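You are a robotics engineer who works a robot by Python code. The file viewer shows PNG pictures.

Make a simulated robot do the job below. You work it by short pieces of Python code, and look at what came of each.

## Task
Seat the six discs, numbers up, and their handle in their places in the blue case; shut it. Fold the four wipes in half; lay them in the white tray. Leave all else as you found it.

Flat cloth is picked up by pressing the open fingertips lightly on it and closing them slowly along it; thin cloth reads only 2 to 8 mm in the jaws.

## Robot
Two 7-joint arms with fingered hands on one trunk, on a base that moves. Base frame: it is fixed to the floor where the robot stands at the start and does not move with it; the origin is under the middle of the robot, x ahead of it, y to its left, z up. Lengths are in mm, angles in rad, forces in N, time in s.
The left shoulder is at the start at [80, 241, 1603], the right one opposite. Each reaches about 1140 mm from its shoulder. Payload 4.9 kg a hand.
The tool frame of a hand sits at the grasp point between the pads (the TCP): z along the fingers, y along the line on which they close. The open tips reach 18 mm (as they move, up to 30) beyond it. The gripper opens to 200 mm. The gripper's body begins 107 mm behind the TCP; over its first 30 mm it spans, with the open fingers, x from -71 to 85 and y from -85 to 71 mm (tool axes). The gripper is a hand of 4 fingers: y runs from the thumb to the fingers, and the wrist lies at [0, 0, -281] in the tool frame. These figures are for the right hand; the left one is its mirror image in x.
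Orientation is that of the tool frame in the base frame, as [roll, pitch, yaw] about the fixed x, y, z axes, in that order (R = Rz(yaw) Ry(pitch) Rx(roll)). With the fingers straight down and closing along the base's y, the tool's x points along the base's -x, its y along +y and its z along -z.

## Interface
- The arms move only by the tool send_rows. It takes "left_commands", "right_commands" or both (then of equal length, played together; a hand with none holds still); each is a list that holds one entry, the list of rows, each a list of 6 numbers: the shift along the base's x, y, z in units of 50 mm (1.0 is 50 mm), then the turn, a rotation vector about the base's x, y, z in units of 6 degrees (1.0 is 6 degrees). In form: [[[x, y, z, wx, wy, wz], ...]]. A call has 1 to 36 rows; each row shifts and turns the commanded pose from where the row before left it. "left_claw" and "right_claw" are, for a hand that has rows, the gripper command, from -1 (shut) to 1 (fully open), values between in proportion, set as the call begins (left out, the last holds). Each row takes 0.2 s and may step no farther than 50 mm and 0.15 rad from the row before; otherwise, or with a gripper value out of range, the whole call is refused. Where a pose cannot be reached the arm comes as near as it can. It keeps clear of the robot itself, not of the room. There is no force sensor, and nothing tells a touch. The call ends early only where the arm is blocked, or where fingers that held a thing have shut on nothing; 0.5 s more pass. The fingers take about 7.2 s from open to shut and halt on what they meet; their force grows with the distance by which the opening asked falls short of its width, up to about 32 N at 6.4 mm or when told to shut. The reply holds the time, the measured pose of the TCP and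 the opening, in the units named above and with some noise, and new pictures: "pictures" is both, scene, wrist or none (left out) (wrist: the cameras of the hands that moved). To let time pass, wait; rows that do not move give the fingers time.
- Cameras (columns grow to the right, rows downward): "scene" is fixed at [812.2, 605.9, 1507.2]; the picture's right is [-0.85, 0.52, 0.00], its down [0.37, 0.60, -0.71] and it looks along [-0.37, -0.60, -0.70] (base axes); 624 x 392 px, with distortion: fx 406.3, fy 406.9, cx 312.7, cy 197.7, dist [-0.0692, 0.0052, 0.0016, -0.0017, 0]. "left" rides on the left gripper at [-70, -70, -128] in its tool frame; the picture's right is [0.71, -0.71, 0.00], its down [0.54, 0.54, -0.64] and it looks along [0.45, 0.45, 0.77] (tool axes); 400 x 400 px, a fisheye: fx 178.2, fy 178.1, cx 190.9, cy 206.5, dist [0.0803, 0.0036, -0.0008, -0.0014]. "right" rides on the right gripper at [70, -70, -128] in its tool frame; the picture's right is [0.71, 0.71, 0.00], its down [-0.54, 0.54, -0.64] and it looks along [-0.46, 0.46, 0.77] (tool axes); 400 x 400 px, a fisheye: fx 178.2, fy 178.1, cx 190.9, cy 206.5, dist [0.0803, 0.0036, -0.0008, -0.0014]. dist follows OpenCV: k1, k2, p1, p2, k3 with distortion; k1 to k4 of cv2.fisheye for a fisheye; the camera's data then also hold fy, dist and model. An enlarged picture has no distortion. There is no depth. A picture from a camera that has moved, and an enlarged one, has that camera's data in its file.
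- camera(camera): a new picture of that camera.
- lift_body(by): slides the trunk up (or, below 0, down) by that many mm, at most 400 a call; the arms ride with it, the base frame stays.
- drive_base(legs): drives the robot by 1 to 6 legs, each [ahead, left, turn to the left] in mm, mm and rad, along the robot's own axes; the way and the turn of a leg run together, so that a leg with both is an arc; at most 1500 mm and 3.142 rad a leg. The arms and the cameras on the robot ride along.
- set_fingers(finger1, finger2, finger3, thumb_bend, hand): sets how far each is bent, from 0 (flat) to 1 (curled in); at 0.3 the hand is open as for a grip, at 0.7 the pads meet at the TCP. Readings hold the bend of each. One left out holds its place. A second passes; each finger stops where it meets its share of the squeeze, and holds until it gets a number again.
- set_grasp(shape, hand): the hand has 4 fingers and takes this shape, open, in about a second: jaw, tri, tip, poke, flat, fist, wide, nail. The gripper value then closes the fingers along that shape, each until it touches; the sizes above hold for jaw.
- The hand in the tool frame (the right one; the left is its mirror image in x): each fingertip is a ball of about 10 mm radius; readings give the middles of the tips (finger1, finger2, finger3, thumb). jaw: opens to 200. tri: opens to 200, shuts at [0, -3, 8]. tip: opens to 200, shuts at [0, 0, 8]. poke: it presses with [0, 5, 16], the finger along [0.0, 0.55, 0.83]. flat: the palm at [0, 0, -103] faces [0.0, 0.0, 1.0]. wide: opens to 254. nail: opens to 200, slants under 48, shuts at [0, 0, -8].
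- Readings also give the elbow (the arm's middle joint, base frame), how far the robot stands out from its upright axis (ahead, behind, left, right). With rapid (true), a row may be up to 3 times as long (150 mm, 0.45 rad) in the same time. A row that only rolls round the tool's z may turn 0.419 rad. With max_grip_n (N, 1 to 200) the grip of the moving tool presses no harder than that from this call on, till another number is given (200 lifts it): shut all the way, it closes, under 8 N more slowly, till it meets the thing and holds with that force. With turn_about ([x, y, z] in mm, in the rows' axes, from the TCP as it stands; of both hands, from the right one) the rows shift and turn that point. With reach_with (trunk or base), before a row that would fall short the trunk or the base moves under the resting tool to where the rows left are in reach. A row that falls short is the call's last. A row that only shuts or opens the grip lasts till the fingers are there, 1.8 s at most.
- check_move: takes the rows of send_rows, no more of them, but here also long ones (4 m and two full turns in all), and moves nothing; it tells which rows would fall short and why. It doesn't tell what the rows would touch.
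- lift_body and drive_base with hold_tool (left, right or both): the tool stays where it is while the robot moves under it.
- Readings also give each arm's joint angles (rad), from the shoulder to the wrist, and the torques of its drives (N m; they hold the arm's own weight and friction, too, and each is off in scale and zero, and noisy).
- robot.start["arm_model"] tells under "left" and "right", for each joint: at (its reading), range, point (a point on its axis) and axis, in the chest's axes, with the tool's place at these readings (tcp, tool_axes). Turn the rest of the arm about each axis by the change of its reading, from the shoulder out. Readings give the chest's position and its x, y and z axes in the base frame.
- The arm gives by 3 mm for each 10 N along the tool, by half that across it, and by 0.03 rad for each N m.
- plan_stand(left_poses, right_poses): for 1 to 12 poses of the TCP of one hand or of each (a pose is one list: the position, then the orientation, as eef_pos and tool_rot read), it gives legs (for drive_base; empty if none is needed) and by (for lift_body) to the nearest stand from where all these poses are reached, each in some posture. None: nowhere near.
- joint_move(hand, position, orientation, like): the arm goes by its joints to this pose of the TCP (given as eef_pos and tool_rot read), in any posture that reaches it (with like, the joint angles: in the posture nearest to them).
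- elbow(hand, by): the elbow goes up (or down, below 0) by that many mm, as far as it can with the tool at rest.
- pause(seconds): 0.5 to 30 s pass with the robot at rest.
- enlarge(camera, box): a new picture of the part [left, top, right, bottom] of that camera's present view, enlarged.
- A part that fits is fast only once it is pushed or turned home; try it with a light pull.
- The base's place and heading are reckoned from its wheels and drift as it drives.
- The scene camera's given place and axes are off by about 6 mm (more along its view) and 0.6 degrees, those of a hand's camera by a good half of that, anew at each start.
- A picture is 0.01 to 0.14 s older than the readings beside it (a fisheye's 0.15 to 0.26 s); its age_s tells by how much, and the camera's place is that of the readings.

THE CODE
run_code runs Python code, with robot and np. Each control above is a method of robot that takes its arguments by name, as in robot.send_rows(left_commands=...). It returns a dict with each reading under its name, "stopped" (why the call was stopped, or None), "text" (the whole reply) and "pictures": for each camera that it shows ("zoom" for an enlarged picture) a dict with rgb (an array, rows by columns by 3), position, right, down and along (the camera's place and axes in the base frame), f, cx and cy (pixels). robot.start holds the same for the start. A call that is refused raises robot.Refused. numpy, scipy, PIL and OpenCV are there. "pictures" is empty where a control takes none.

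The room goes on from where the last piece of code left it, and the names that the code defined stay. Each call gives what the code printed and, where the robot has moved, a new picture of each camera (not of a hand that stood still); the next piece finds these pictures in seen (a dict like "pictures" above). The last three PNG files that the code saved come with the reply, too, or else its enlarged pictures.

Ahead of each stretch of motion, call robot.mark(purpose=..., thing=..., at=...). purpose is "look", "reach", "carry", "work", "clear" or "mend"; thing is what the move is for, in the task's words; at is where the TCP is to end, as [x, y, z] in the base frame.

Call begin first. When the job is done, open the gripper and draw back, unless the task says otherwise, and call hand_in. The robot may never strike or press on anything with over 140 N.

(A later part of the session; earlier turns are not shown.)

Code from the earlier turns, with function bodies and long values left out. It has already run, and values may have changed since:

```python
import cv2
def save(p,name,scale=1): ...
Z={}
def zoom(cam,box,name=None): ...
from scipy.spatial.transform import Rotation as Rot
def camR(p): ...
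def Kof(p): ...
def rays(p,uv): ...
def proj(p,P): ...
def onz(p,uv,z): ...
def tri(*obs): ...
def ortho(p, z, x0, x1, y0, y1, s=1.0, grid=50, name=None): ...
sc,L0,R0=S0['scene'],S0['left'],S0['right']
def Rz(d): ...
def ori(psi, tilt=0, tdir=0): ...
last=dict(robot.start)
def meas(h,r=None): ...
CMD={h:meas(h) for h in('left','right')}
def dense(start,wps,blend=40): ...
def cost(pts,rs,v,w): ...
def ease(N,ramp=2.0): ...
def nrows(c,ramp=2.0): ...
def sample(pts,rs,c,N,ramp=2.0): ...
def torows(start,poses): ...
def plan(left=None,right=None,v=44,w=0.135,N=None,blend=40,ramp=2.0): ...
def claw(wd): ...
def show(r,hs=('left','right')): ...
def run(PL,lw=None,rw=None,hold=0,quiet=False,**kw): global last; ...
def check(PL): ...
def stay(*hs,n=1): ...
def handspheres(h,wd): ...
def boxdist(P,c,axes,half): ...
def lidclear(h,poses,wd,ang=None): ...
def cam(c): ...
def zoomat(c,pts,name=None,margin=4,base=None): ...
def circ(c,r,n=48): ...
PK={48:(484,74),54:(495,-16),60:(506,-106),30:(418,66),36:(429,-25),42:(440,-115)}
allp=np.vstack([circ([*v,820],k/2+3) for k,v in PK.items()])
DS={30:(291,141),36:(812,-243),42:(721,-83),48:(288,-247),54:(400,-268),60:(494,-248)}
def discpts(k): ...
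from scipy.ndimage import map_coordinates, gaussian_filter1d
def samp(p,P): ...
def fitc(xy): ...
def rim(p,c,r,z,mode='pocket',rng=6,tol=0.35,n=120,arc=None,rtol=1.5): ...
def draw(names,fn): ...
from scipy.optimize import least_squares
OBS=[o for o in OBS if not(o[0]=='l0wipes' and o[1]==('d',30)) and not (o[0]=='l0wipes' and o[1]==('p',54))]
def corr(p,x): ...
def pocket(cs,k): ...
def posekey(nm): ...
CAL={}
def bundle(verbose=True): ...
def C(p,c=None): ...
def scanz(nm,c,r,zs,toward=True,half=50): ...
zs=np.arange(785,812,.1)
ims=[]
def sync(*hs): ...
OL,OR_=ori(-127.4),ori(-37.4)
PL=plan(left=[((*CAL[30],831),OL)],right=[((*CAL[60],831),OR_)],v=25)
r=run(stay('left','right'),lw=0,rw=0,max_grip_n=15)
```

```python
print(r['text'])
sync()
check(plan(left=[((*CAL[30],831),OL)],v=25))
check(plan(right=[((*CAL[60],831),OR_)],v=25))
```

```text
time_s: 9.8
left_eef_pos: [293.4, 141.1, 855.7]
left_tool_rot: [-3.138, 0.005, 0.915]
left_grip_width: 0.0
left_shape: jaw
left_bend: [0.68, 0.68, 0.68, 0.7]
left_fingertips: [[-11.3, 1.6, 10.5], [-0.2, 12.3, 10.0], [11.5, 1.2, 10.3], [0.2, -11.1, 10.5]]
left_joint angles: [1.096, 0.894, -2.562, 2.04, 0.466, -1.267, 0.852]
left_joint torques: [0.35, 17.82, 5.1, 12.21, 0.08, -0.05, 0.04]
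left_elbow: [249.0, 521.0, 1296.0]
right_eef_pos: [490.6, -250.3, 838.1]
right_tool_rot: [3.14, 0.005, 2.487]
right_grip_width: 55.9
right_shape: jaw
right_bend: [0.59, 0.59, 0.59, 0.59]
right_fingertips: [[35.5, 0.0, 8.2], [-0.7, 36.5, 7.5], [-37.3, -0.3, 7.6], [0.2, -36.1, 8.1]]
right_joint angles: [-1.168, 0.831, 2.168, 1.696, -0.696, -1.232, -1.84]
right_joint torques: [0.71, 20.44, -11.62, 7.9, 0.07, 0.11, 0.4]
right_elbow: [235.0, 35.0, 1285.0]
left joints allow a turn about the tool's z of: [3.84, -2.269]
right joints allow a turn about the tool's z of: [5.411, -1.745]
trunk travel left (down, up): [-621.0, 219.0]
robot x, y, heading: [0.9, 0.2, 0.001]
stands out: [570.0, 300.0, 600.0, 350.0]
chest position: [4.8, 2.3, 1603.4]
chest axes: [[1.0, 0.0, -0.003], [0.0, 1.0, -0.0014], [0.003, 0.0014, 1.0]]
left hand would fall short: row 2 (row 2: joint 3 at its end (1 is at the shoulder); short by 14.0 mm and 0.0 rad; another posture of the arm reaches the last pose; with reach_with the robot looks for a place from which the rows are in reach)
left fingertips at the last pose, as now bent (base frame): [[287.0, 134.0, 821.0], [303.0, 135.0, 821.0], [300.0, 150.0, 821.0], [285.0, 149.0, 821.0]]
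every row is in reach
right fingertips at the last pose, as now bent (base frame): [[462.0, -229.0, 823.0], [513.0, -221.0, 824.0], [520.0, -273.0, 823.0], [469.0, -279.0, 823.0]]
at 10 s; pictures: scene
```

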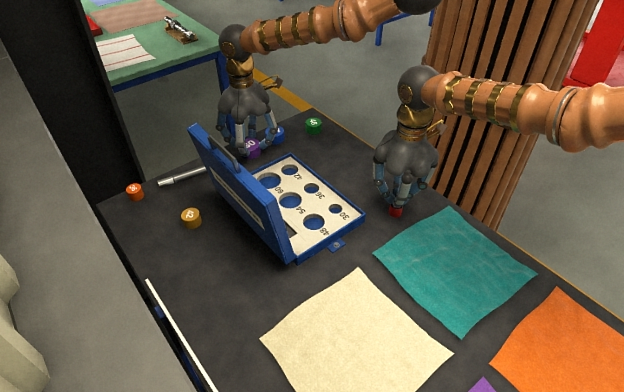

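```python
AM=robot.start['arm_model']
def fk(h,q):
    m=AM[h]; R=np.eye(3); t=np.zeros(3); pts=[];axs=[]
    for i in range(7):
        a=np.array(m['axis'][i]); a/=np.linalg.norm(a); p=np.array(m['point'][i])
        pts.append(R@p+t); axs.append(R@a)
        Ri=Rot.from_rotvec(a*(q[i]-m['at'][i])).as_matrix()
        t=R@(p-Ri@p)+t; R=R@Ri
    return R@np.array(m['tcp'])+t, R@np.array(m['tool_axes']).T, np.array(pts), np.array(axs)
def chest(r=None):
    r=r or last
    return np.array(r['chest position']),np.array(r['chest axes']).T
def ik(h,p,R,q0,dz=0,w=0.0,ch=None,it=60):
    c,Rc=ch or chest(); pt=Rc.T@(np.array(p)-c-[0,0,dz]); Rt=Rc.T@R.as_matrix()
    rg=np.array(AM[h]['range']); mid=rg.mean(1); hr=(rg[:,1]-rg[:,0])/2; q=np.array(q0,float)
    for k in range(it):
        x,Rm,P,A=fk(h,q); e=np.r_[(pt-x)/300,Rot.from_matrix(Rt@Rm.T).as_rotvec()]
        J=np.vstack([np.cross(A,x-P).T/300,A.T]); Ji=J.T@np.linalg.inv(J@J.T+1e-4*np.eye(6))
        dq=Ji@e+(np.eye(7)-Ji@J)@(-w*((q-mid)/hr)**7/hr*(k<it-8))
        q=np.clip(q+dq*min(1,.3/max(np.abs(dq).max(),1e-9)),rg[:,0],rg[:,1])
    x,Rm,P,A=fk(h,q)
    return q,np.linalg.norm(pt-x),(hr-np.abs(q-mid)).min(),Rc@P[3]+c+[0,0,dz]
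for h in('left','right'):
    x,Rm,P,A=fk(h,last[h+'_joint angles']); c,Rc=chest(); print(Rc@x+c,last[h+'_eef_pos'],Rc@P[3]+c)
for dz in(0,-60,-120,-180):
    print('dz',dz)
    for h,p,R in(('left',(293,142,831),OL),('left',(418,70,837),OL),('right',(282,-250,831),OR_),('right',(811,-240,831),OR_),('right',(483,78,837),OR_),('right',(560,0,830),ori(-37.4,20,7.6))):
        q,e,m,el=ik(h,p,R,last[h+'_joint angles'],dz,w=0.5); print(' ',h,p,q,'err %.1f margin %.2f'%(e,m),el.round())
```

```text
[290.88 140.67 857.28] [293.4, 141.1, 855.7] [ 248.67  522.16 1296.31]
[ 487.25 -250.53  839.5 ] [490.6, -250.3, 838.1] [ 233.88   35.84 1285.05]
dz 0
  left (293, 142, 831) [ 1.08  0.88 -2.57  1.97  0.46 -1.21  0.86] err 5.3 margin 0.00 [ 252.  514. 1291.]
  left (418, 70, 837) [ 0.94  0.68 -2.17  1.75  0.56 -1.35  0.57] err 0.0 margin 0.39 [ 263.  434. 1242.]
  right (282, -250, 831) [-1.45  0.93  2.57  2.01 -0.42 -1.18 -2.13] err 57.6 margin 0.00 [ 141.   91. 1307.]
  right (811, -240, 831) [-0.02  0.96  1.41  0.03 -1.38 -0.96 -0.95] err 22.8 margin 0.00 [ 450. -275. 1354.]
  right (483, 78, 837) [-1.52  0.98  2.08  1.42 -0.98 -1.06 -1.13] err 0.0 margin 0.35 [ 134.  118. 1338.]
  right (560, 0, 830) [-1.51  0.93  2.18  1.53 -0.59 -0.79 -1.49] err 0.0 margin 0.36 [ 133.  100. 1316.]
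dz -60
  left (293, 142, 831) [ 1.05  0.96 -2.54  2.12  0.5  -1.3   0.91] err 0.0 margin 0.03 [ 271.  530. 1257.]
  left (418, 70, 837) [ 0.88  0.8  -2.16  1.89  0.65 -1.41  0.68] err 0.0 margin 0.40 [ 300.  455. 1216.]
  right (282, -250, 831) [-1.42  1.    2.57  2.17 -0.46 -1.26 -2.19] err 34.8 margin 0.00 [ 154.  111. 1273.]
  right (811, -240, 831) [-0.3   0.97  1.41  0.55 -1.11 -1.15 -1.22] err 0.0 margin 0.51 [ 448. -167. 1298.]
  right (483, 78, 837) [-1.53  1.11  2.11  1.57 -1.05 -1.09 -1.22] err 0.0 margin 0.34 [ 132.  150. 1327.]
  right (560, 0, 830) [-1.52  1.04  2.19  1.68 -0.63 -0.85 -1.57] err 0.0 margin 0.35 [ 133.  131. 1297.]
dz -120
  left (293, 142, 831) [ 1.02  1.03 -2.49  2.27  0.56 -1.38  0.97] err 0.0 margin 0.08 [ 293.  541. 1226.]
  left (418, 70, 837) [ 0.81  0.94 -2.14  2.02  0.76 -1.44  0.81] err 0.0 margin 0.43 [ 344.  470. 1201.]
  right (282, -250, 831) [-1.39  1.08  2.57  2.31 -0.51 -1.34 -2.25] err 4.6 margin 0.00 [ 170.  127. 1242.]
  right (811, -240, 831) [-0.45  1.02  1.49  0.82 -1.1  -1.27 -1.35] err 0.0 margin 0.74 [ 443. -112. 1254.]
  right (483, 78, 837) [-1.53  1.24  2.11  1.7  -1.12 -1.11 -1.29] err 0.0 margin 0.34 [ 132.  173. 1317.]
  right (560, 0, 830) [-1.52  1.15  2.17  1.82 -0.68 -0.91 -1.63] err 0.0 margin 0.35 [ 135.  156. 1280.]
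dz -180
  left (293, 142, 831) [ 0.97  1.12 -2.42  2.4   0.65 -1.43  1.05] err 0.0 margin 0.15 [ 323.  546. 1201.]
  left (418, 70, 837) [ 0.74  1.09 -2.1   2.14  0.88 -1.44  0.92] err 0.0 margin 0.43 [ 388.  476. 1197.]
  right (282, -250, 831) [-1.37  1.15  2.5   2.45 -0.58 -1.42 -2.29] err 0.0 margin 0.06 [ 182.  141. 1209.]
  right (811, -240, 831) [-0.52  1.1   1.55  0.99 -1.16 -1.34 -1.43] err 0.0 margin 0.67 [ 446.  -77. 1222.]
  right (483, 78, 837) [-1.53  1.35  2.1   1.8  -1.21 -1.13 -1.33] err 0.0 margin 0.34 [ 132.  190. 1307.]
  right (560, 0, 830) [-1.52  1.26  2.14  1.94 -0.75 -0.96 -1.67] err 0.0 margin 0.35 [ 137.  176. 1264.]
at 10 s; pictures: none, as the robot has not moved
```

```python
def ok(PL,**kw):
    a={}
    for h,p in PL.items():
        if len(p)>36: p=[p[int(i)] for i in np.linspace(0,len(p)-1,36)]
        a[h+'_commands']=[torows(CMD[h],p)]
    t=robot.check_move(**a,**kw)['text']
    if 'every row is in reach' not in t: print('CHECK:',t); return False
    return True
def go(PL,tol=3,force=False,**kw):
    if not force and not ok(PL): raise RuntimeError('not in reach, nothing moved')
    r=run(PL,**kw)
    for h in PL:
        if np.linalg.norm(meas(h)[0]-PL[h][-1][0])>tol or r['stopped']:
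            print(r['text']); sync(*PL.keys()); raise RuntimeError('ended short: '+h)
    return r
robot.mark(purpose='mend',thing='disc 30 and disc 60: grip anew, the first descent fell short',at=[*CAL[60],831])
r=run(stay('left','right'),lw=46,rw=76)
last=robot.lift_body(by=-190,hold_tool='both'); print(last['text'])
sync()
print(ok(plan(left=[((*CAL[30],831),OL)],right=[((*CAL[60],831),OR_)],v=20)))
```

```text
t 11.4 stopped None
  left [293.4 141.  855.7] err [ 0.  -0.1  0. ] rot err [0. 0. 0.] w 46.0
  right [ 490.5 -250.5  838.5] err [-0.1 -0.2  0.4] rot err [0. 0. 0.] w 75.6
time_s: 13.9
left_eef_pos: [293.9, 141.1, 855.7]
left_tool_rot: [-3.138, 0.005, 0.915]
left_grip_width: 46.0
left_shape: jaw
left_bend: [0.61, 0.61, 0.61, 0.61]
left_fingertips: [[-33.8, -0.4, 8.5], [0.0, 33.5, 7.7], [32.7, -0.6, 8.4], [0.1, -33.1, 8.2]]
left_joint angles: [1.108, 0.986, -2.454, 2.328, 0.564, -1.482, 0.895]
left_joint torques: [0.5, 19.02, 5.65, 12.21, 0.08, 0.05, 0.06]
left_elbow: [262.0, 547.0, 1209.0]
left hand out of reach, approached as far as the arm can: row 1
right_eef_pos: [490.7, -250.1, 839.0]
right_tool_rot: [3.14, 0.005, 2.487]
right_grip_width: 75.6
right_shape: jaw
right_bend: [0.55, 0.55, 0.55, 0.55]
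right_fingertips: [[47.0, 0.6, 7.3], [0.7, 48.1, 8.5], [-47.4, -0.3, 8.7], [0.2, -46.8, 7.8]]
right_joint angles: [-1.197, 0.949, 2.08, 1.974, -0.791, -1.429, -1.916]
right_joint torques: [0.53, 21.94, -12.53, 6.95, 0.19, 0.19, 0.42]
right_elbow: [242.0, 73.0, 1206.0]
trunk travel left (down, up): [-501.0, 339.0]
robot x, y, heading: [0.9, 0.2, 0.001]
stands out: [570.0, 300.0, 620.0, 340.0]
chest position: [4.5, 2.3, 1482.6]
chest axes: [[1.0, 0.0, -0.0031], [0.0, 1.0, -0.0016], [0.0031, 0.0016, 1.0]]
True
at 14 s; pictures: scene, right, left
```

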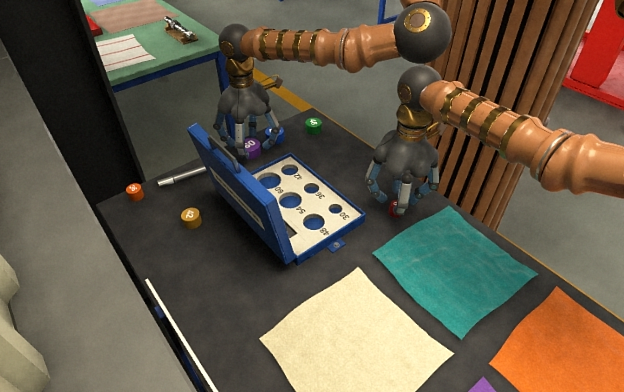

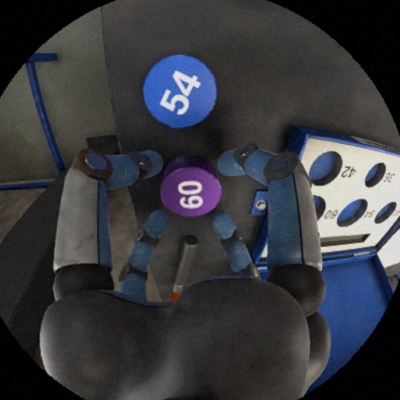

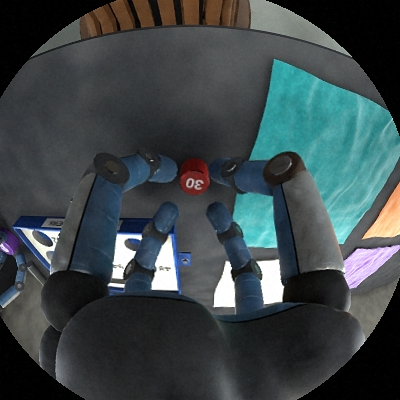

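```python
def addpockets(nm,ks,minn=45):
    for k in ks:
        c=pocket(CAL['case'],k); q=C(Z[nm]); o=rim(q,c,k/2+1,c[2],rng=4,rtol=.8)
        if o and o['n']>minn: print(nm,k,'off',o['c']-c[:2],round(o['r']*2,1),o['n']); OBS.append((nm,('p',k),o['uv']))
zoomat('right',np.vstack([circ(pocket(CAL['case'],k),k/2+3) for k in(42,36,54,60)]),'r2case'); addpockets('r2case',[42,36,54,48,30])
zoomat('right',discpts(54),'r2d54'); o=rim(C(Z['r2d54']),CAL[54],27,827.2,mode='disc',rng=4); print(o['c'],o['r']*2); OBS.append(('r2d54',('d',54),o['uv']))
robot.mark(purpose='reach',thing='disc 30 (left hand) and disc 60 (right hand)',at=[*CAL[60],831])
r=go(plan(left=[((*CAL[30],831),OL)],right=[((*CAL[60],831),OR_)],v=15))
r=run(stay('left','right'),lw=0,rw=0,max_grip_n=15)
print(r['left_fingertips'],r['right_fingertips'])
```

```text
r2case 42 off [0.72 3.07] 44.4 109
r2case 36 off [0.74 3.47] 38.3 120
r2case 54 off [1.   3.14] 56.2 107
r2case 48 off [1.   3.35] 50.1 98
[ 401.01 -268.69] 54.36493017656695
t 15.1 stopped None
  left [291.8 142.6 830.5] err [-1.24  0.06 -0.5 ] rot err [ 0.29  0.18 -0.17] w 46.0
  right [ 490.3 -250.8  830.8] err [-0.38  0.26 -0.2 ] rot err [ 0.09  0.15 -0.11] w 75.6
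t 16.7 stopped None
  left [292.2 142.6 830.8] err [-0.84  0.06 -0.2 ] rot err [ 0.29  0.18 -0.17] w 26.6
  right [ 490.5 -250.8  829.8] err [-0.18  0.26 -1.2 ] rot err [ 0.09  0.15 -0.11] w 56.2
[[-22.1, 0.1, 7.8], [0.1, 22.7, 8.1], [22.6, 0.7, 7.8], [0.0, -21.7, 6.2]] [[36.2, 0.0, 8.6], [0.1, 37.3, 7.3], [-36.9, 0.4, 8.8], [-0.1, -36.7, 7.2]]
at 17 s; pictures: scene, right, left, 055_zoom.png, 057_zoom.png
```

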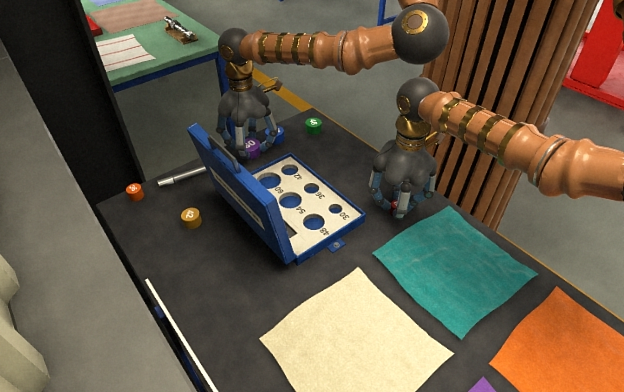

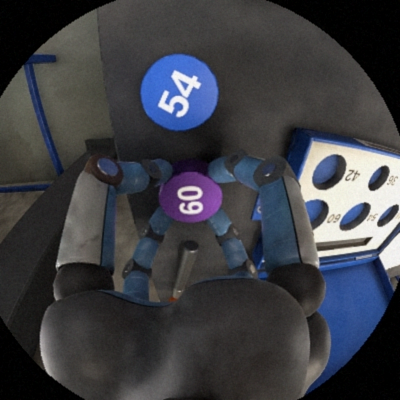

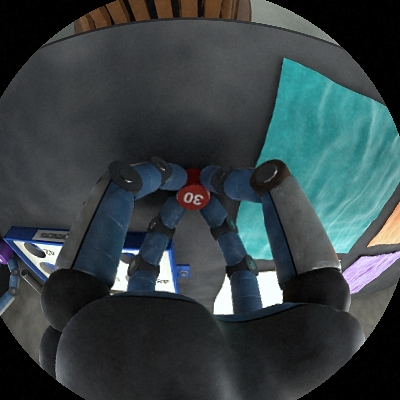

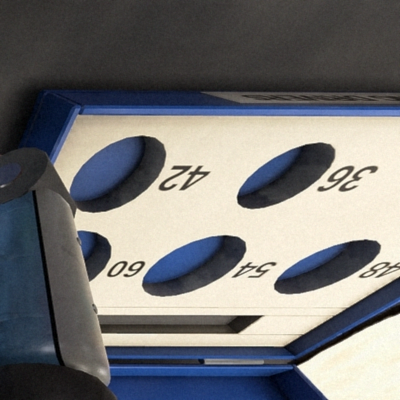

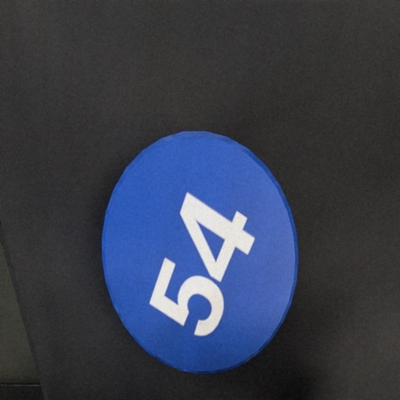

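```python
def heldtop(h,k,z,name):
    p0,R=meas(h)
    zz=zoomat(h,np.vstack([circ([*p0[:2],z],k/2+6),circ([*p0[:2],z-36],k/2+6)]),name,margin=1)
    o=rim(C(zz),p0[:2],k/2,z,mode='any',rng=3.5,tol=.2,rtol=.8,n=180)
    return o
for h,k in(('left',30),('right',60)):
    o=heldtop(h,k,827.2,h[0]+'3held'); print(h,o['c']-meas(h)[0][:2],o['r']*2,o['n'])
GZ={h:meas(h)[0][2]-800.2 for h in('left','right')}; print(GZ)
pk=pocket(CAL['case'],30); p0=CMD['left'][0]
robot.mark(purpose='carry',thing='disc 30',at=[pk[0],pk[1],838])
PL=plan(left=[((p0[0],p0[1],890),None,35),((pk[0],pk[1],890),None,25),((pk[0],pk[1],857),OL)],v=36)
r=go(PL)
```

```text
left [1.2  1.18] 30.016541501213705 136
right [0.87 1.62] 60.07847412261429 153
{'left': np.float64(30.59999999999991), 'right': np.float64(29.59999999999991)}
CHECK: left hand would fall short: row 3 (row 3: the arm would meet the other arm; short by 32.0 mm and 0.0 rad; another posture of the arm reaches the last pose; with reach_with the robot looks for a place from which the rows are in reach)
left fingertips at the last pose, as now bent (base frame): [[403.0, 52.0, 849.0], [434.0, 56.0, 849.0], [430.0, 87.0, 849.0], [399.0, 83.0, 850.0]]
Traceback (most recent call last):
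  File "code21", line 13, in <module>
    r=go(PL)
  File "code19", line 11, in go
    if not force and not ok(PL): raise RuntimeError('not in reach, nothing moved')
                                 ^^^^^^^^^^^^^^^^^^^^^^^^^^^^^^^^^^^^^^^^^^^^^^^^^
RuntimeError: not in reach, nothing moved
at 17 s; pictures: scene, 063_zoom.png, 065_zoom.png
```

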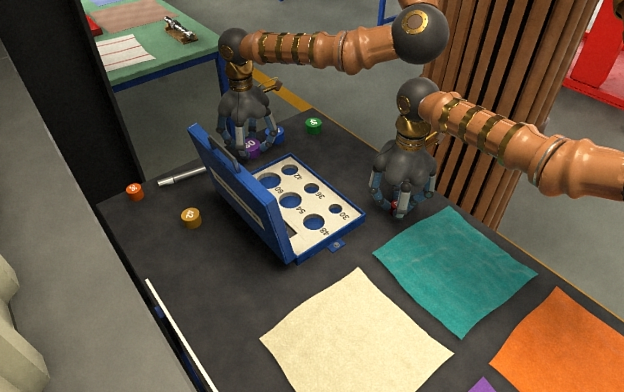

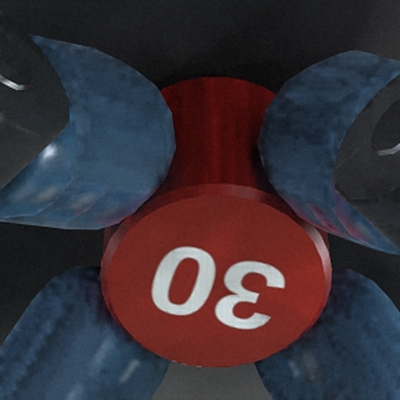

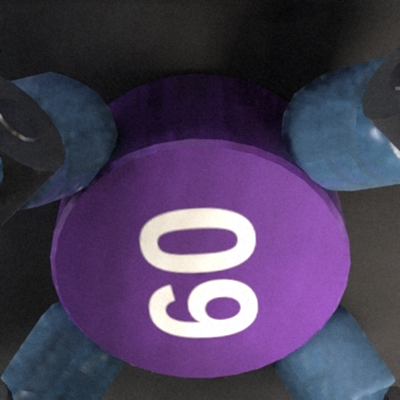

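```python
def selfmotion(h,q0,sgn,steps=80,ds=0.08,ch=None):
    q=np.array(q0,float); xt,Rt,_,_=fk(h,q); c,Rc=ch or chest(); rg=np.array(AM[h]['range']); out=[]; prev=None
    for s in range(steps):
        x,Rm,P,A=fk(h,q); J=np.vstack([np.cross(A,x-P).T/300,A.T]); n=np.linalg.svd(J)[2][-1]
        if prev is None: n*=np.sign(n[0])*sgn
        elif n@prev<0: n=-n
        prev=n; q=q+ds*n
        for k in range(3):
            x,Rm,P,A=fk(h,q); J=np.vstack([np.cross(A,x-P).T/300,A.T]); q+=np.linalg.pinv(J)@np.r_[(xt-x)/300,Rot.from_matrix(Rt@Rm.T).as_rotvec()]
        out.append((q.copy(),Rc@P[3]+c,np.minimum(q-rg[:,0],rg[:,1]-q).min()))
    return out
for q,el,m in selfmotion('right',last['right_joint angles'],1,100)[::5]: print(q,el.round(),round(m,2))
print('pillar base',onz(R0,[(275/2.5,180/2.5),(370/2.5,235/2.5),(330/2.5,325/2.5),(255/2.5,200/2.5),(340/2.5,230/2.5),(260/2.5,300/2.5)],0))
print(onz(sc,[(290/2,362/2),(165/2,0)],800))
```

```text
[-1.16  0.98  2.1   1.95 -0.81 -1.39 -1.95] [ 255.   76. 1217.] 0.46
[-1.01  1.18  2.22  1.95 -0.92 -1.19 -2.12] [ 323.   84. 1291.] 0.35
[-0.84  1.37  2.35  1.95 -1.   -0.97 -2.29] [ 388.   63. 1364.] 0.21
[-0.66  1.52  2.51  1.95 -1.04 -0.76 -2.46] [ 445.   14. 1428.] 0.06
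[-0.47  1.64  2.68  1.95 -1.03 -0.55 -2.66] [ 486.  -52. 1476.] -0.11
[-0.3   1.71  2.84  1.95 -0.93 -0.39 -2.91] [ 510. -119. 1505.] -0.27
[-0.17  1.74  2.95  1.95 -0.74 -0.28 -3.2 ] [ 521. -170. 1518.] -0.39
[-0.09  1.75  3.03  1.95 -0.51 -0.23 -3.49] [ 524. -205. 1523.] -0.49
[-0.02  1.76  3.09  1.95 -0.26 -0.2  -3.79] [ 526. -231. 1525.] -0.79
[ 0.03  1.76  3.14  1.95 -0.   -0.19 -4.09] [ 525. -254. 1526.] -1.09
[ 0.09  1.76  3.2   1.95  0.25 -0.2  -4.39] [ 524. -277. 1525.] -1.38
[ 0.15  1.75  3.26  1.95  0.51 -0.23 -4.68] [ 521. -303. 1523.] -1.68
[ 0.24  1.74  3.33  1.95  0.74 -0.28 -4.98] [ 516. -338. 1517.] -1.98
[ 0.36  1.71  3.45  1.95  0.93 -0.38 -5.27] [ 502. -388. 1504.] -2.27
[ 0.54  1.64  3.61  1.95  1.03 -0.55 -5.52] [ 474. -453. 1475.] -2.51
[ 0.72  1.52  3.78  1.95  1.04 -0.75 -5.71] [ 428. -516. 1427.] -2.71
[ 0.9   1.36  3.93  1.95  1.   -0.97 -5.89] [ 369. -561. 1363.] -2.89
[ 1.07  1.18  4.07  1.95  0.92 -1.18 -6.06] [ 302. -578. 1290.] -3.05
[ 1.22  0.98  4.18  1.95  0.82 -1.38 -6.23] [ 235. -565. 1216.] -3.23
[ 1.37  0.77  4.27  1.95  0.68 -1.56 -6.42] [ 175. -524. 1148.] -3.42
pillar base [[ 777.97 -830.23    0.  ]
 [ 733.62 -564.8     0.  ]
 [ 981.47 -500.9     0.  ]
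 [ 847.29 -843.89    0.  ]
 [ 771.94 -628.64    0.  ]
 [1050.39 -690.18    0.  ]]
[[  779.4   -282.27   800.  ]
 [  696.83 -1888.19   800.  ]]
at 17 s; pictures: none, as the robot has not moved
```

```python
for q,el,m in selfmotion('right',last['right_joint angles'],-1,130)[::5]: print(q,el.round(),round(m,2))
```

```text
[-1.22  0.9   2.07  1.95 -0.76 -1.46 -1.87] [ 229.   64. 1188.] 0.5
[-1.37  0.68  1.99  1.95 -0.61 -1.62 -1.68] [ 171.   16. 1126.] 0.38
[-1.53  0.47  1.95  1.95 -0.44 -1.74 -1.47] [ 126.  -51. 1078.] 0.26
[-1.74  0.29  2.    1.95 -0.27 -1.82 -1.26] [  98. -124. 1050.] 0.13
[-2.01  0.18  2.17  1.95 -0.15 -1.85 -1.12] [  86. -176. 1039.] -0.15
[-2.31  0.12  2.41  1.95 -0.08 -1.86 -1.05] [  82. -203. 1035.] -0.44
[-2.61  0.1   2.67  1.95 -0.04 -1.86 -1.  ] [  81. -220. 1034.] -0.74
[-2.9   0.09  2.94  1.95 -0.02 -1.86 -0.97] [  80. -232. 1034.] -1.03
[-3.19  0.09  3.21  1.95  0.01 -1.86 -0.94] [  80. -243. 1034.] -1.32
[-3.48  0.1   3.48  1.95  0.04 -1.86 -0.91] [  80. -255. 1034.] -1.62
[-3.78  0.11  3.75  1.95  0.07 -1.86 -0.87] [  80. -269. 1035.] -1.91
[-4.07  0.15  4.    1.95  0.12 -1.85 -0.81] [  81. -290. 1037.] -2.21
[-4.37  0.23  4.22  1.95  0.21 -1.84 -0.7 ] [  85. -330. 1043.] -2.5
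[-4.61  0.38  4.32  1.95  0.37 -1.78 -0.52] [ 101. -397. 1063.] -2.74
[-4.79  0.59  4.32  1.95  0.54 -1.68 -0.31] [ 135. -471. 1102.] -2.92
[-4.94  0.8   4.26  1.95  0.7  -1.53 -0.11] [ 184. -532. 1158.] -3.07
[-5.09  1.01  4.17  1.95  0.83 -1.36  0.08] [ 246. -569. 1227.] -3.22
[-5.24  1.21  4.05  1.95  0.94 -1.15  0.25] [ 313. -578. 1302.] -3.37
[-5.41  1.39  3.91  1.95  1.01 -0.94  0.42] [ 379. -556. 1374.] -3.54
[-5.59  1.54  3.75  1.95  1.04 -0.72  0.6 ] [ 437. -507. 1436.] -3.72
[-5.78  1.65  3.58  1.95  1.02 -0.52  0.8 ] [ 480. -442. 1481.] -3.91
[-5.94  1.71  3.43  1.95  0.9  -0.36  1.06] [ 505. -379. 1507.] -4.08
[-6.06  1.74  3.32  1.95  0.7  -0.27  1.35] [ 517. -331. 1519.] -4.19
[-6.14  1.75  3.25  1.95  0.47 -0.22  1.65] [ 522. -298. 1523.] -4.27
[-6.2   1.76  3.19  1.95  0.21 -0.2   1.94] [ 524. -273. 1525.] -4.34
[-6.26  1.76  3.14  1.95 -0.04 -0.19  2.24] [ 525. -251. 1526.] -4.39
at 17 s; pictures: none, as the robot has not moved
```

```python
pr=CMD['right'][0]; p60=pocket(CAL['case'],60)
for zl,zr in((872,890),(872,920),(880,950)):
    PL=plan(left=[((p0[0]+2,p0[1],zl),None,30),((pk[0],pk[1],zl),None,15),((pk[0],pk[1],857),OL)],right=[((pr[0],pr[1],zr-10),None,30),((pr[0]+6,pr[1]+30,zr),OR_)],v=36)
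    print(zl,zr,len(PL['left']),ok(PL))
```

```text
872 890 7 True
872 920 7 True
CHECK: left hand would fall short: row 3 (row 3: the arm would meet the other arm; short by 19.0 mm and 0.0 rad; another posture of the arm reaches the last pose; with reach_with the robot looks for a place from which the rows are in reach)
left fingertips at the last pose, as now bent (base frame): [[403.0, 52.0, 849.0], [434.0, 56.0, 849.0], [430.0, 87.0, 849.0], [399.0, 83.0, 850.0]]
right fingertips at the last pose, as now bent (base frame): [[467.0, -198.0, 941.0], [519.0, -191.0, 942.0], [526.0, -243.0, 941.0], [475.0, -249.0, 942.0]]
880 950 8 False
at 17 s; pictures: scene
```

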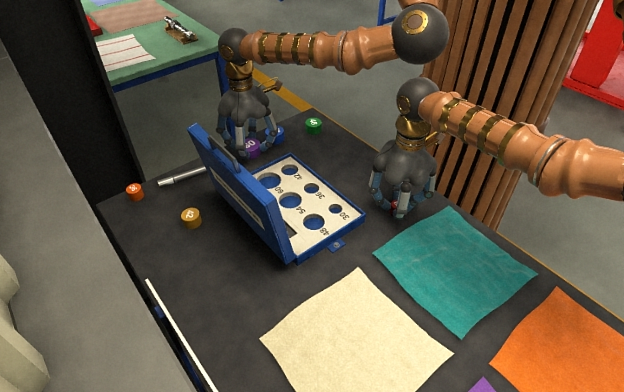

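```python
robot.mark(purpose='carry',thing='disc 30',at=[pk[0],pk[1],838])
PL=plan(left=[((p0[0]+2,p0[1],872),None,30),((pk[0],pk[1],872),None,15),((pk[0],pk[1],857),OL)],right=[((pr[0],pr[1],878),None,20),((pr[0]+3,pr[1]+15,885),OR_)],v=30)
r=go(PL); print(r['left_elbow'],r['right_elbow'])
def hoverfit(h,k,tag,others,gz,add=False):
    # offset of the held disc from its pocket, both seen by the hand's camera
    p0,R=meas(h); cs=CAL['case']; zt=p0[2]-gz+27.0; obs=[]
    zh=zoomat(h,np.vstack([circ([*p0[:2],zt],k/2+6),circ(pocket(cs,k),k/2+6)]),tag+'held',margin=1)
    od=rim(C(zh),p0[:2],k/2,zt,mode='any',rng=3.5,tol=.2,rtol=.6,n=180)
    a=np.degrees(np.arctan2(*(zh['position'][:2]-p0[:2])[::-1]))
    for j in others:
        c=pocket(cs,j); z=zoomat(h,circ(c,j/2+6),tag+'p%d'%j,margin=1); o=rim(C(z),c,j/2+1,c[2],rng=5,rtol=.7,tol=.25)
        if o and o['n']>40:
            print(' pocket',j,'off',o['c']-c[:2],'dia %.1f'%(2*o['r']),o['n']); obs.append((z,j,o['uv']))
            if add: OBS.append((tag+'p%d'%j,('p',j),o['uv']))
    c=pocket(cs,k); o=rim(C(zh),c,k/2+1,c[2],rng=4,rtol=1.5,tol=.2,arc=(a-75,a+75))
    if o and o['n']>25: print(' own pocket off',o['c']-c[:2],'dia %.1f'%(2*o['r']),o['n']); obs.append((zh,k,o['uv']))
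    def res(x):
        out=[]
        for z,j,uv in obs:
            c=pocket(cs,j); P=onz(corr(C(z),x),uv,c[2]); d=np.linalg.norm(P[:,:2]-c[:2],axis=1)-(j/2+cs[6]); out.append(d/.15/np.sqrt(len(d)/8))
        return np.concatenate(out+[x/[2,2,2,.25,.25,.25]])
    x=least_squares(res,np.zeros(6),loss='soft_l1').x; q=corr(C(zh),x)
    dzc=q['position'][2]-C(zh)['position'][2]
    dc,dr=fitc(onz(q,od['uv'],zt+dzc)[:,:2])
    print(' cam corr',x,'dz %.2f'%dzc,'| disc in hand',od['c']-p0[:2],'dia %.2f'%(2*od['r']),od['n'],'| disc - pocket',dc-c[:2],'| tcp - pocket',p0[:2]-c[:2])
    im=cv2.resize(zh['rgb'].astype(np.uint8),None,fx=2,fy=2,interpolation=cv2.INTER_CUBIC)
    for P,col in((circ(c,k/2+1,90),(255,0,0)),(circ([*dc,zt+dzc],k/2,90),(0,255,0)),(circ([*dc,zt+dzc-27],k/2,90),(255,255,0))):
        for u,v in proj(q,P): cv2.circle(im,(int(u*2+1),int(v*2+1)),1,col,-1)
    save(im,'a.png')
    return c[:2]-dc,dzc
d,dzc=hoverfit('left',30,'l4',[36,42,48,54],GZ['left'],add=True)
```

```text
t 18.8 stopped None
  left [417.2  69.7 856.9] err [-0.43  0.16 -0.1 ] rot err [ 0.29  0.18 -0.17] w 27.4
  right [ 494.  -235.7  884.4] err [ 0.32  0.36 -0.6 ] rot err [ 0.03  0.19 -0.11] w 56.2
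[325.0, 469.0, 1184.0] [242.0, 89.0, 1225.0]
 pocket 42 off [1.34 1.78] dia 44.2 120
 pocket 48 off [1.38 1.12] dia 49.8 50
 pocket 54 off [1.22 1.29] dia 56.2 53
 own pocket off [1.24 1.13] dia 32.3 74
 cam corr [-1.13  0.25 -1.55  0.31  0.04  0.09] dz 1.34 | disc in hand [1.53 1.16] dia 29.91 118 | disc - pocket [-0.66  0.05] | tcp - pocket [-0.43  0.16]
at 19 s; pictures: scene, right, left, a.png
```

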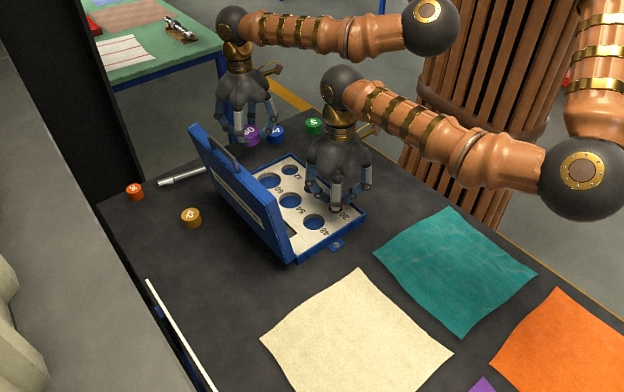

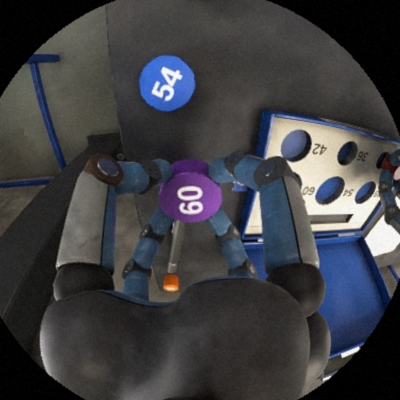

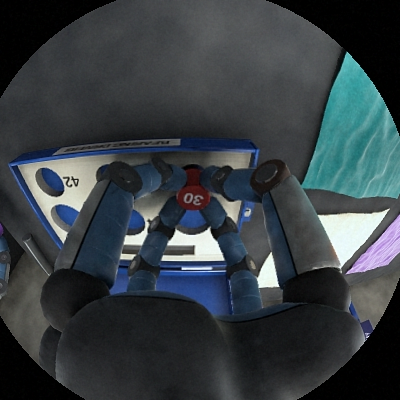

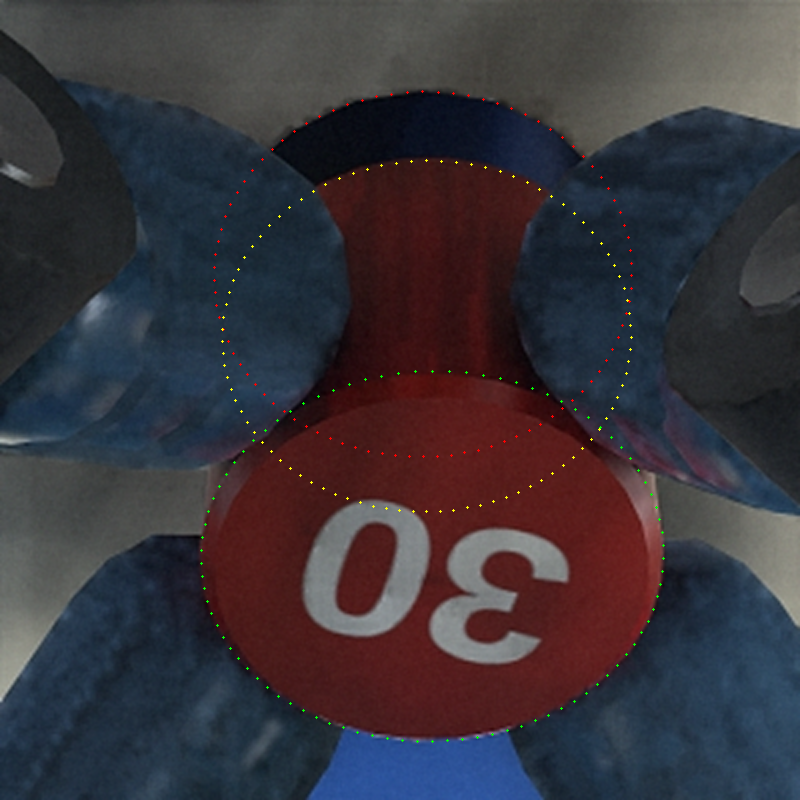

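```python
def seat(h,k,d,dzc,gz,openw):
    p,R=meas(h); sync(h)
    tgt=np.r_[p[:2]+d,max(804.2+gz+1.5,837.0)-min(dzc,1.5)*0.5]
    r=go(plan(**{h:[(tgt,R)]},v=8),tol=4)
    if meas(h)[0][2]-tgt[2]>1.5: print('NOT DOWN'); return False
    robot.mark(purpose='clear',thing='disc %d'%k,at=[float(tgt[0]),float(tgt[1]),900])
    r=run(stay(h),**{h[0]+'w':openw})
    return True
print(seat('left',30,np.array([0.4,0]),dzc,GZ['left'],44))
z=zoomat('scene',allp,'s5case')
```

```text
t 20.0 stopped None
  left [417.1  69.2 838.5] err [-0.5  -0.5   2.17] rot err [-0.21 -0.27 -0.06] w 27.4
NOT DOWN
False
at 20 s; pictures: scene, left, 088_zoom.png
```

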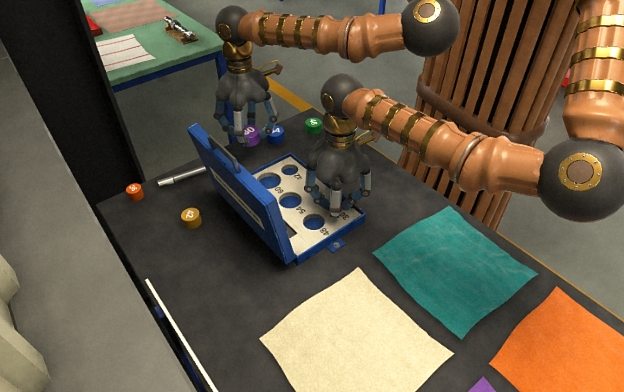

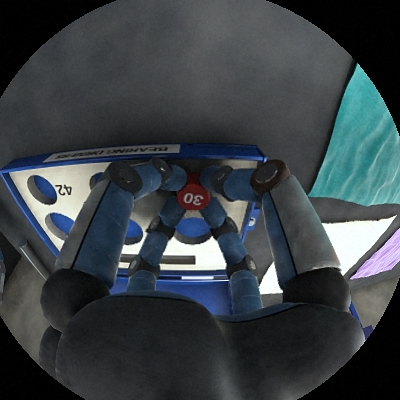

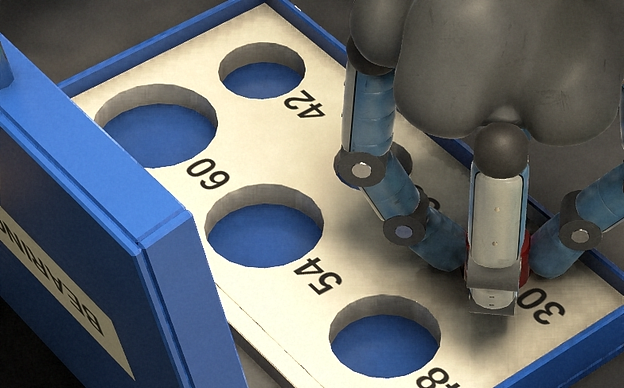

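```python
print(last['left_fingertips'])
z=zoomat('left',np.vstack([circ([*pk[:2],835],24),circ(pk,24)]),'l5held',margin=1); save(z,'a.png',1.5)
robot.mark(purpose='clear',thing='disc 30',at=[float(pk[0]),float(pk[1]),900])
p,R=CMD['left']
r=run({'left':[(np.r_[p[:2],839.5],R)]},lw=44,hold=2)
z=zoomat('left',np.vstack([circ([*pk[:2],835],24),circ(pk,24)]),'l6held',margin=1); save(z,'b.png',1.5)
o=rim(C(z),pk,15,831.2,mode='any',rng=3.5,tol=.2,rtol=.6,n=180); print(o['c']-pk[:2],o['r']*2)
```

```text
[[-20.7, -0.3, 7.2], [0.1, 22.3, 7.3], [22.3, 0.2, 7.2], [-0.1, -22.0, 7.1]]
t 21.1 stopped None
  left [417.   69.4 839.6] err [-0.6 -0.3  0.1] rot err [-0.21 -0.27 -0.06] w 42.9
[2.3  1.49] 30.448191854148938
at 21 s; pictures: scene, left, a.png, b.png
```

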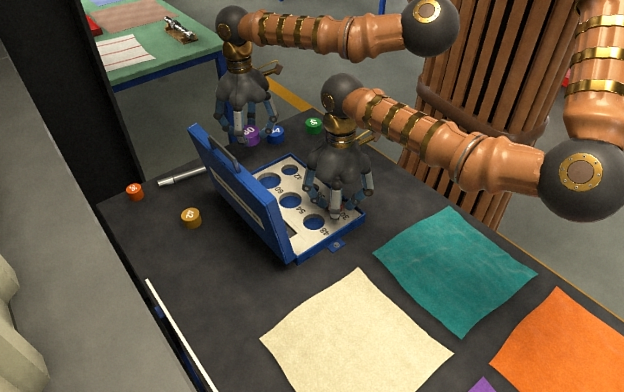

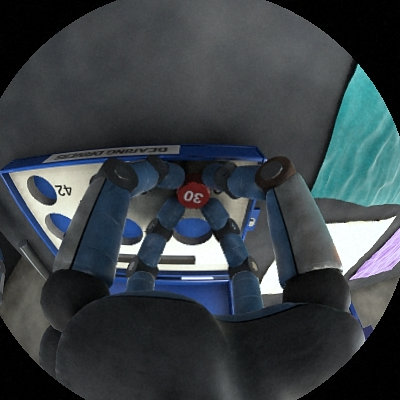

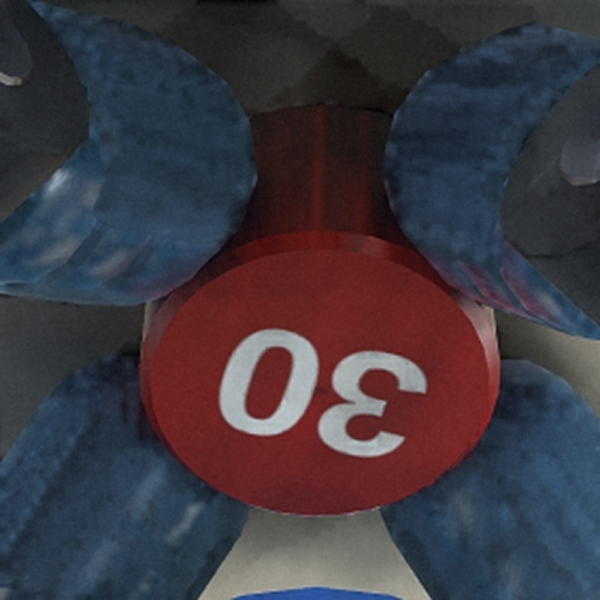

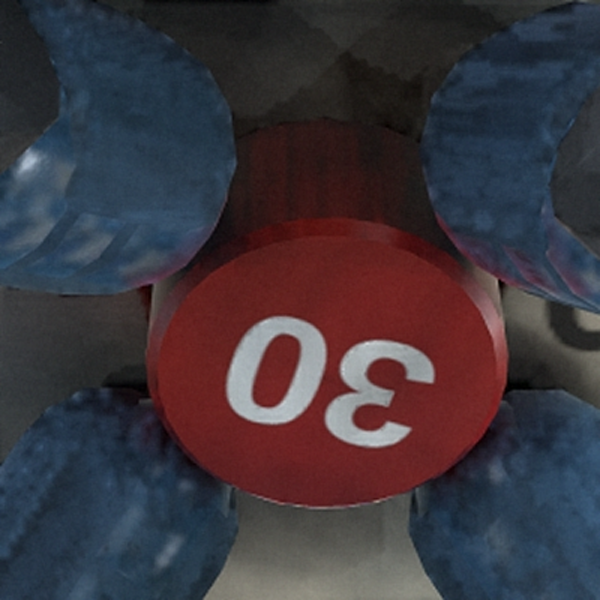

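```python
sync()
pl=CMD['left'][0]; pr=CMD['right'][0]
PLl=plan(left=[((pl[0],pl[1],890),None,25),((400,300,930),None,80),((400,470,960),OL)],v=46)
PLr=plan(right=[((p60[0],p60[1],885),None,22),((p60[0],p60[1],856),OR_)],v=30)
n=len(PLl['left']); m=len(PLr['right']); print(n,m)
PL={'left':PLl['left'],'right':[CMD['right']]*(n-m)+PLr['right']}
print(lidclear('left',PL['left'],44),lidclear('right',PL['right'],56))
robot.mark(purpose='carry',thing='disc 60 (right hand; the left draws back)',at=[float(p60[0]),float(p60[1]),839])
r=go(PL); print(r['left_elbow'],r['right_elbow'])
d,dzc=hoverfit('right',60,'r5',[36,42,48,54],GZ['right'],add=True)
```

```text
12 7
[117 122 122 122 124 139 162 191 224 260 289 302] [88 88 88 88 88 83 76 69 63 56 50 48]
t 24.1 stopped None
  left [400.6 470.6 960. ] err [0.6 0.6 0. ] rot err [ 0.04 -0.14  0.23] w 44.1
  right [ 506.6 -100.1  855.9] err [-0.33  0.2  -0.1 ] rot err [0.34 0.1  0.41] w 56.2
[90.0, 685.0, 1418.0] [185.0, 133.0, 1257.0]
 pocket 36 off [0.66 1.86] dia 38.6 120
 pocket 42 off [0.59 1.47] dia 44.4 117
 pocket 48 off [0.91 1.87] dia 50.3 120
 own pocket off [1.12 1.53] dia 62.9 62
 cam corr [-1.56 -1.41  0.11 -0.16  0.11 -0.04] dz -1.00 | disc in hand [0.83 1.7 ] dia 60.07 123 | disc - pocket [0.27 0.62] | tcp - pocket [-0.33  0.2 ]
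at 24 s; pictures: scene, right, left, a.png
```

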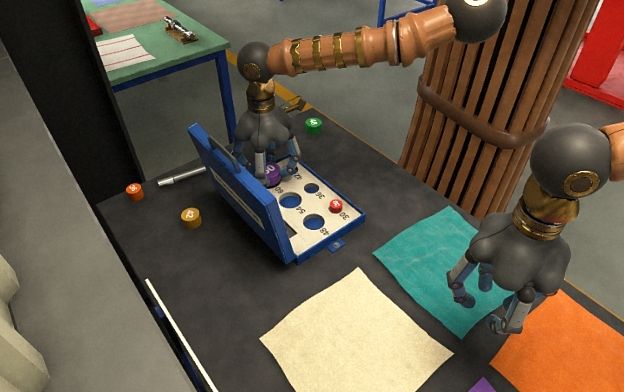

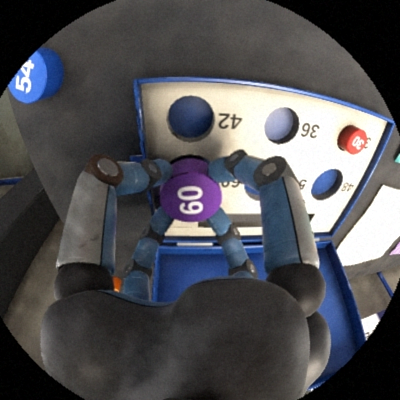

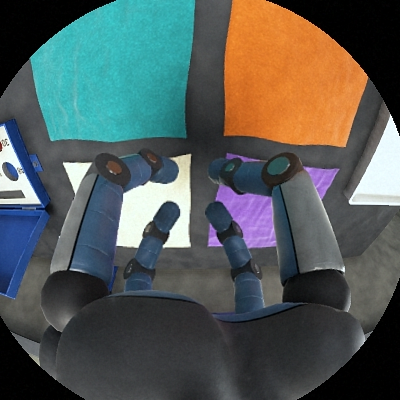

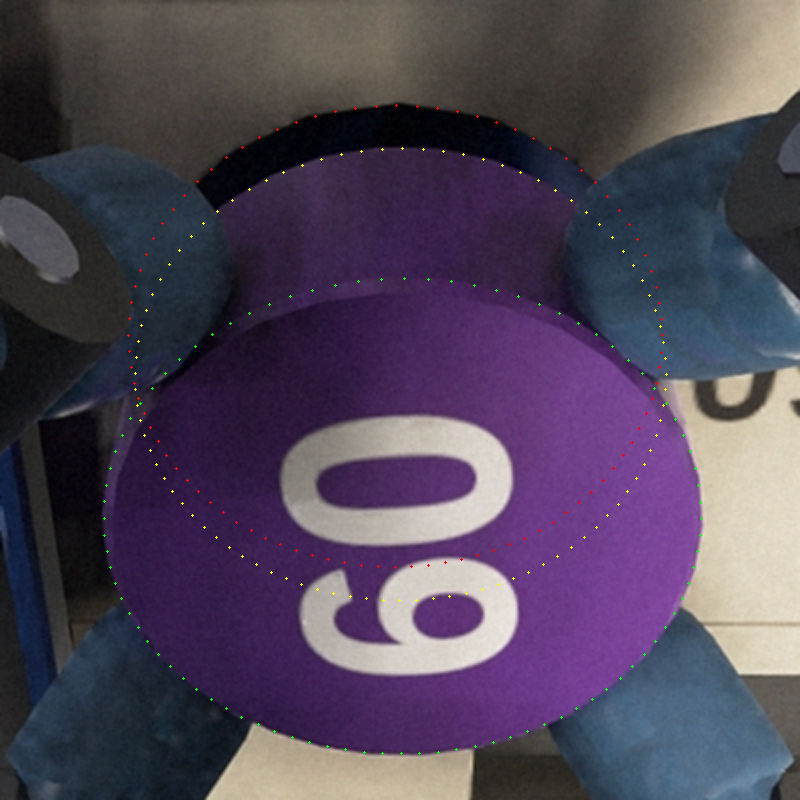

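```python
def seat(h,k,d,openw,z=840.5):
    p,R=meas(h); sync(h)
    tgt=np.r_[p[:2]+d,z]
    r=go(plan(**{h:[(tgt,R)]},v=8),tol=4)
    if meas(h)[0][2]-tgt[2]>2.0: print('NOT DOWN'); return False
    robot.mark(purpose='clear',thing='disc %d'%k,at=[float(tgt[0]),float(tgt[1]),885])
    r=run(stay(h),**{h[0]+'w':openw},quiet=True)
    return True
def seated(k,c='scene'):
    pk=pocket(CAL['case'],k); z=zoomat(c,circ([*pk[:2],828],k/2+14))
    o=rim(C(z),pk,k/2,831.2,mode='any',rng=5,tol=.3,rtol=.8,n=180)
    print('seated?',k,o and (o['c']-pk[:2],round(o['r']*2,1),o['n'])); return z
seated(30); seated(30,'right')
if seat('right',60,d*0.8,71):
    p=CMD['right'][0]; t=CAL[54]+[0,0.3]
    PL=plan(right=[((p[0],p[1],880),None,22),((t[0],t[1],880),None,25),((t[0],t[1],831),OR_)],v=38)
    print(lidclear('right',PL['right'],71))
    robot.mark(purpose='reach',thing='disc 54',at=[*map(float,t),831])
    r=go(PL); print(r['right_joint angles'])
    seated(60)
```

```text
seated? 30 (array([-2.25, -1.13]), np.float64(30.0), 176)
seated? 30 (array([-0.4 ,  4.21]), np.float64(30.4), 123)
t 25.1 stopped None
  right [ 506.  -100.4  840.4] err [-0.38  0.2  -0.1 ] rot err [-0.  0.  0.] w 56.2
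[ 44  56  80 104 127 151 176 175 172]
t 28.8 stopped None
  right [ 400.6 -270.3  831.4] err [-0.24  0.09  0.4 ] rot err [-0.09 -0.15 -0.11] w 71.4
[-1.326, 0.916, 2.272, 2.133, -0.651, -1.459, -2.025]
seated? 60 (array([-1.32, -1.54]), np.float64(60.0), 151)
at 29 s; pictures: scene, right, 110_zoom.png, 112_zoom.png, 119_zoom.png
```

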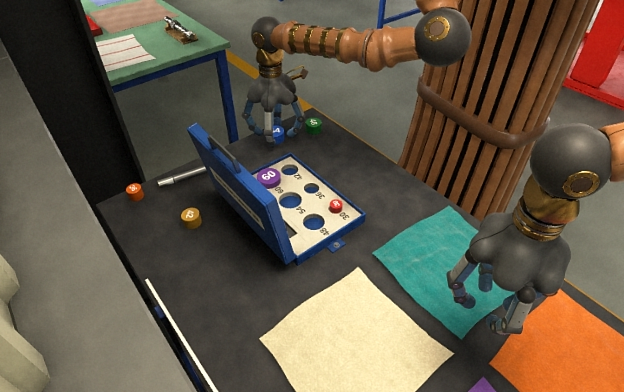

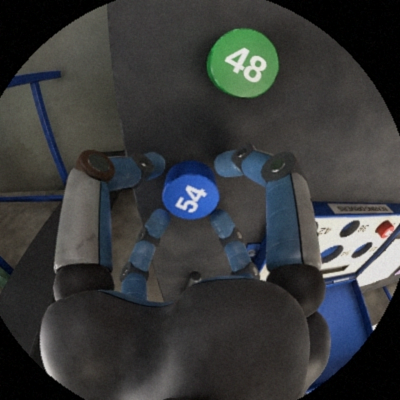

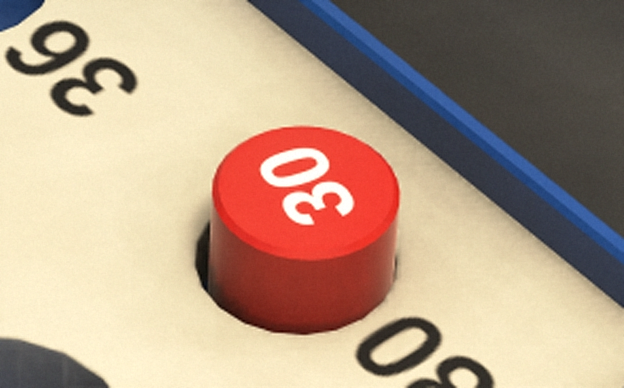

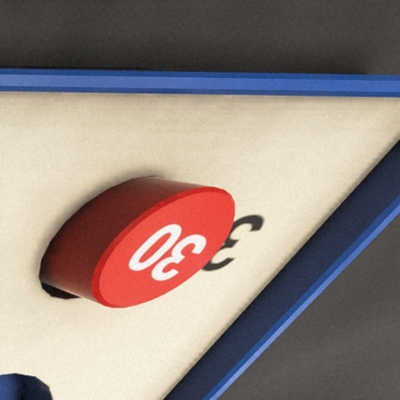

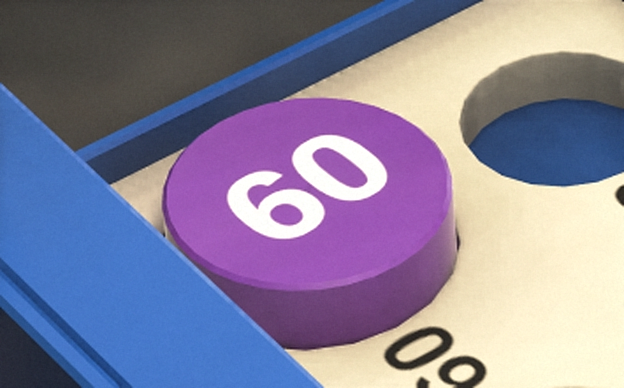

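```python
def fetch(k,tag,others,via=None,zc=890,v=38):
    h='right'
    r=run(stay(h),rw=0,max_grip_n=15)
    if abs(r['right_grip_width']-(k-3.5))>3: raise RuntimeError('grip width odd')
    gz=meas(h)[0][2]-800.2; sync(h); p=CMD[h][0]; pk=pocket(CAL['case'],k)
    wps=[((p[0],p[1],zc),None,28)]+(via or [])+[((pk[0]-.2,pk[1]-.4,zc),None,22),((pk[0]-.2,pk[1]-.4,857),OR_)]
    PL=plan(right=wps,v=v); lc=lidclear(h,PL[h],k); print('lid',lc)
    if lc.min()<20: raise RuntimeError('lid')
    robot.mark(purpose='carry',thing='disc %d'%k,at=[float(pk[0]),float(pk[1]),840.5])
    r=go(PL); print(r['right_joint angles'],r['right_elbow'])
    return hoverfit(h,k,tag,others,gz,add=True)
z=zoomat('right',discpts(48),'r6d48'); o=rim(C(z),CAL[48],24,827.2,mode='disc',rng=4); print('48 at',o['c'],o['r']*2,CAL[48]); OBS.append(('r6d48',('d',48),o['uv']))
d,dzc=fetch(54,'r7',[36,42,48])
```

```text
48 at [ 282.48 -248.25] 47.41033826807368 [ 282.28 -249.83]
t 30.5 stopped None
  right [ 400.5 -270.8  830.9] err [-0.34 -0.41 -0.1 ] rot err [-0.16 -0.24 -0.11] w 50.9
lid [180 184 168 149 132 115  98  81  64  52  49]
t 33.2 stopped None
  right [494.4 -11.8 857.2] err [-0.4 -0.4  0.2] rot err [-0.03 -0.19 -0.22] w 50.9
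[-1.503, 1.162, 2.07, 1.861, -1.004, -1.255, -1.471] [144.0, 158.0, 1287.0]
 pocket 36 off [0.14 0.67] dia 38.4 119
 pocket 42 off [0.03 0.35] dia 44.3 120
 own pocket off [1.17 0.89] dia 58.0 62
 cam corr [-0.46 -0.67  0.54 -0.07 -0.05 -0.06] dz -0.85 | disc in hand [0.81 0.69] dia 53.94 116 | disc - pocket [ 0.39 -0.71] | tcp - pocket [-0.6 -0.8]
at 33 s; pictures: scene, right, a.png
```

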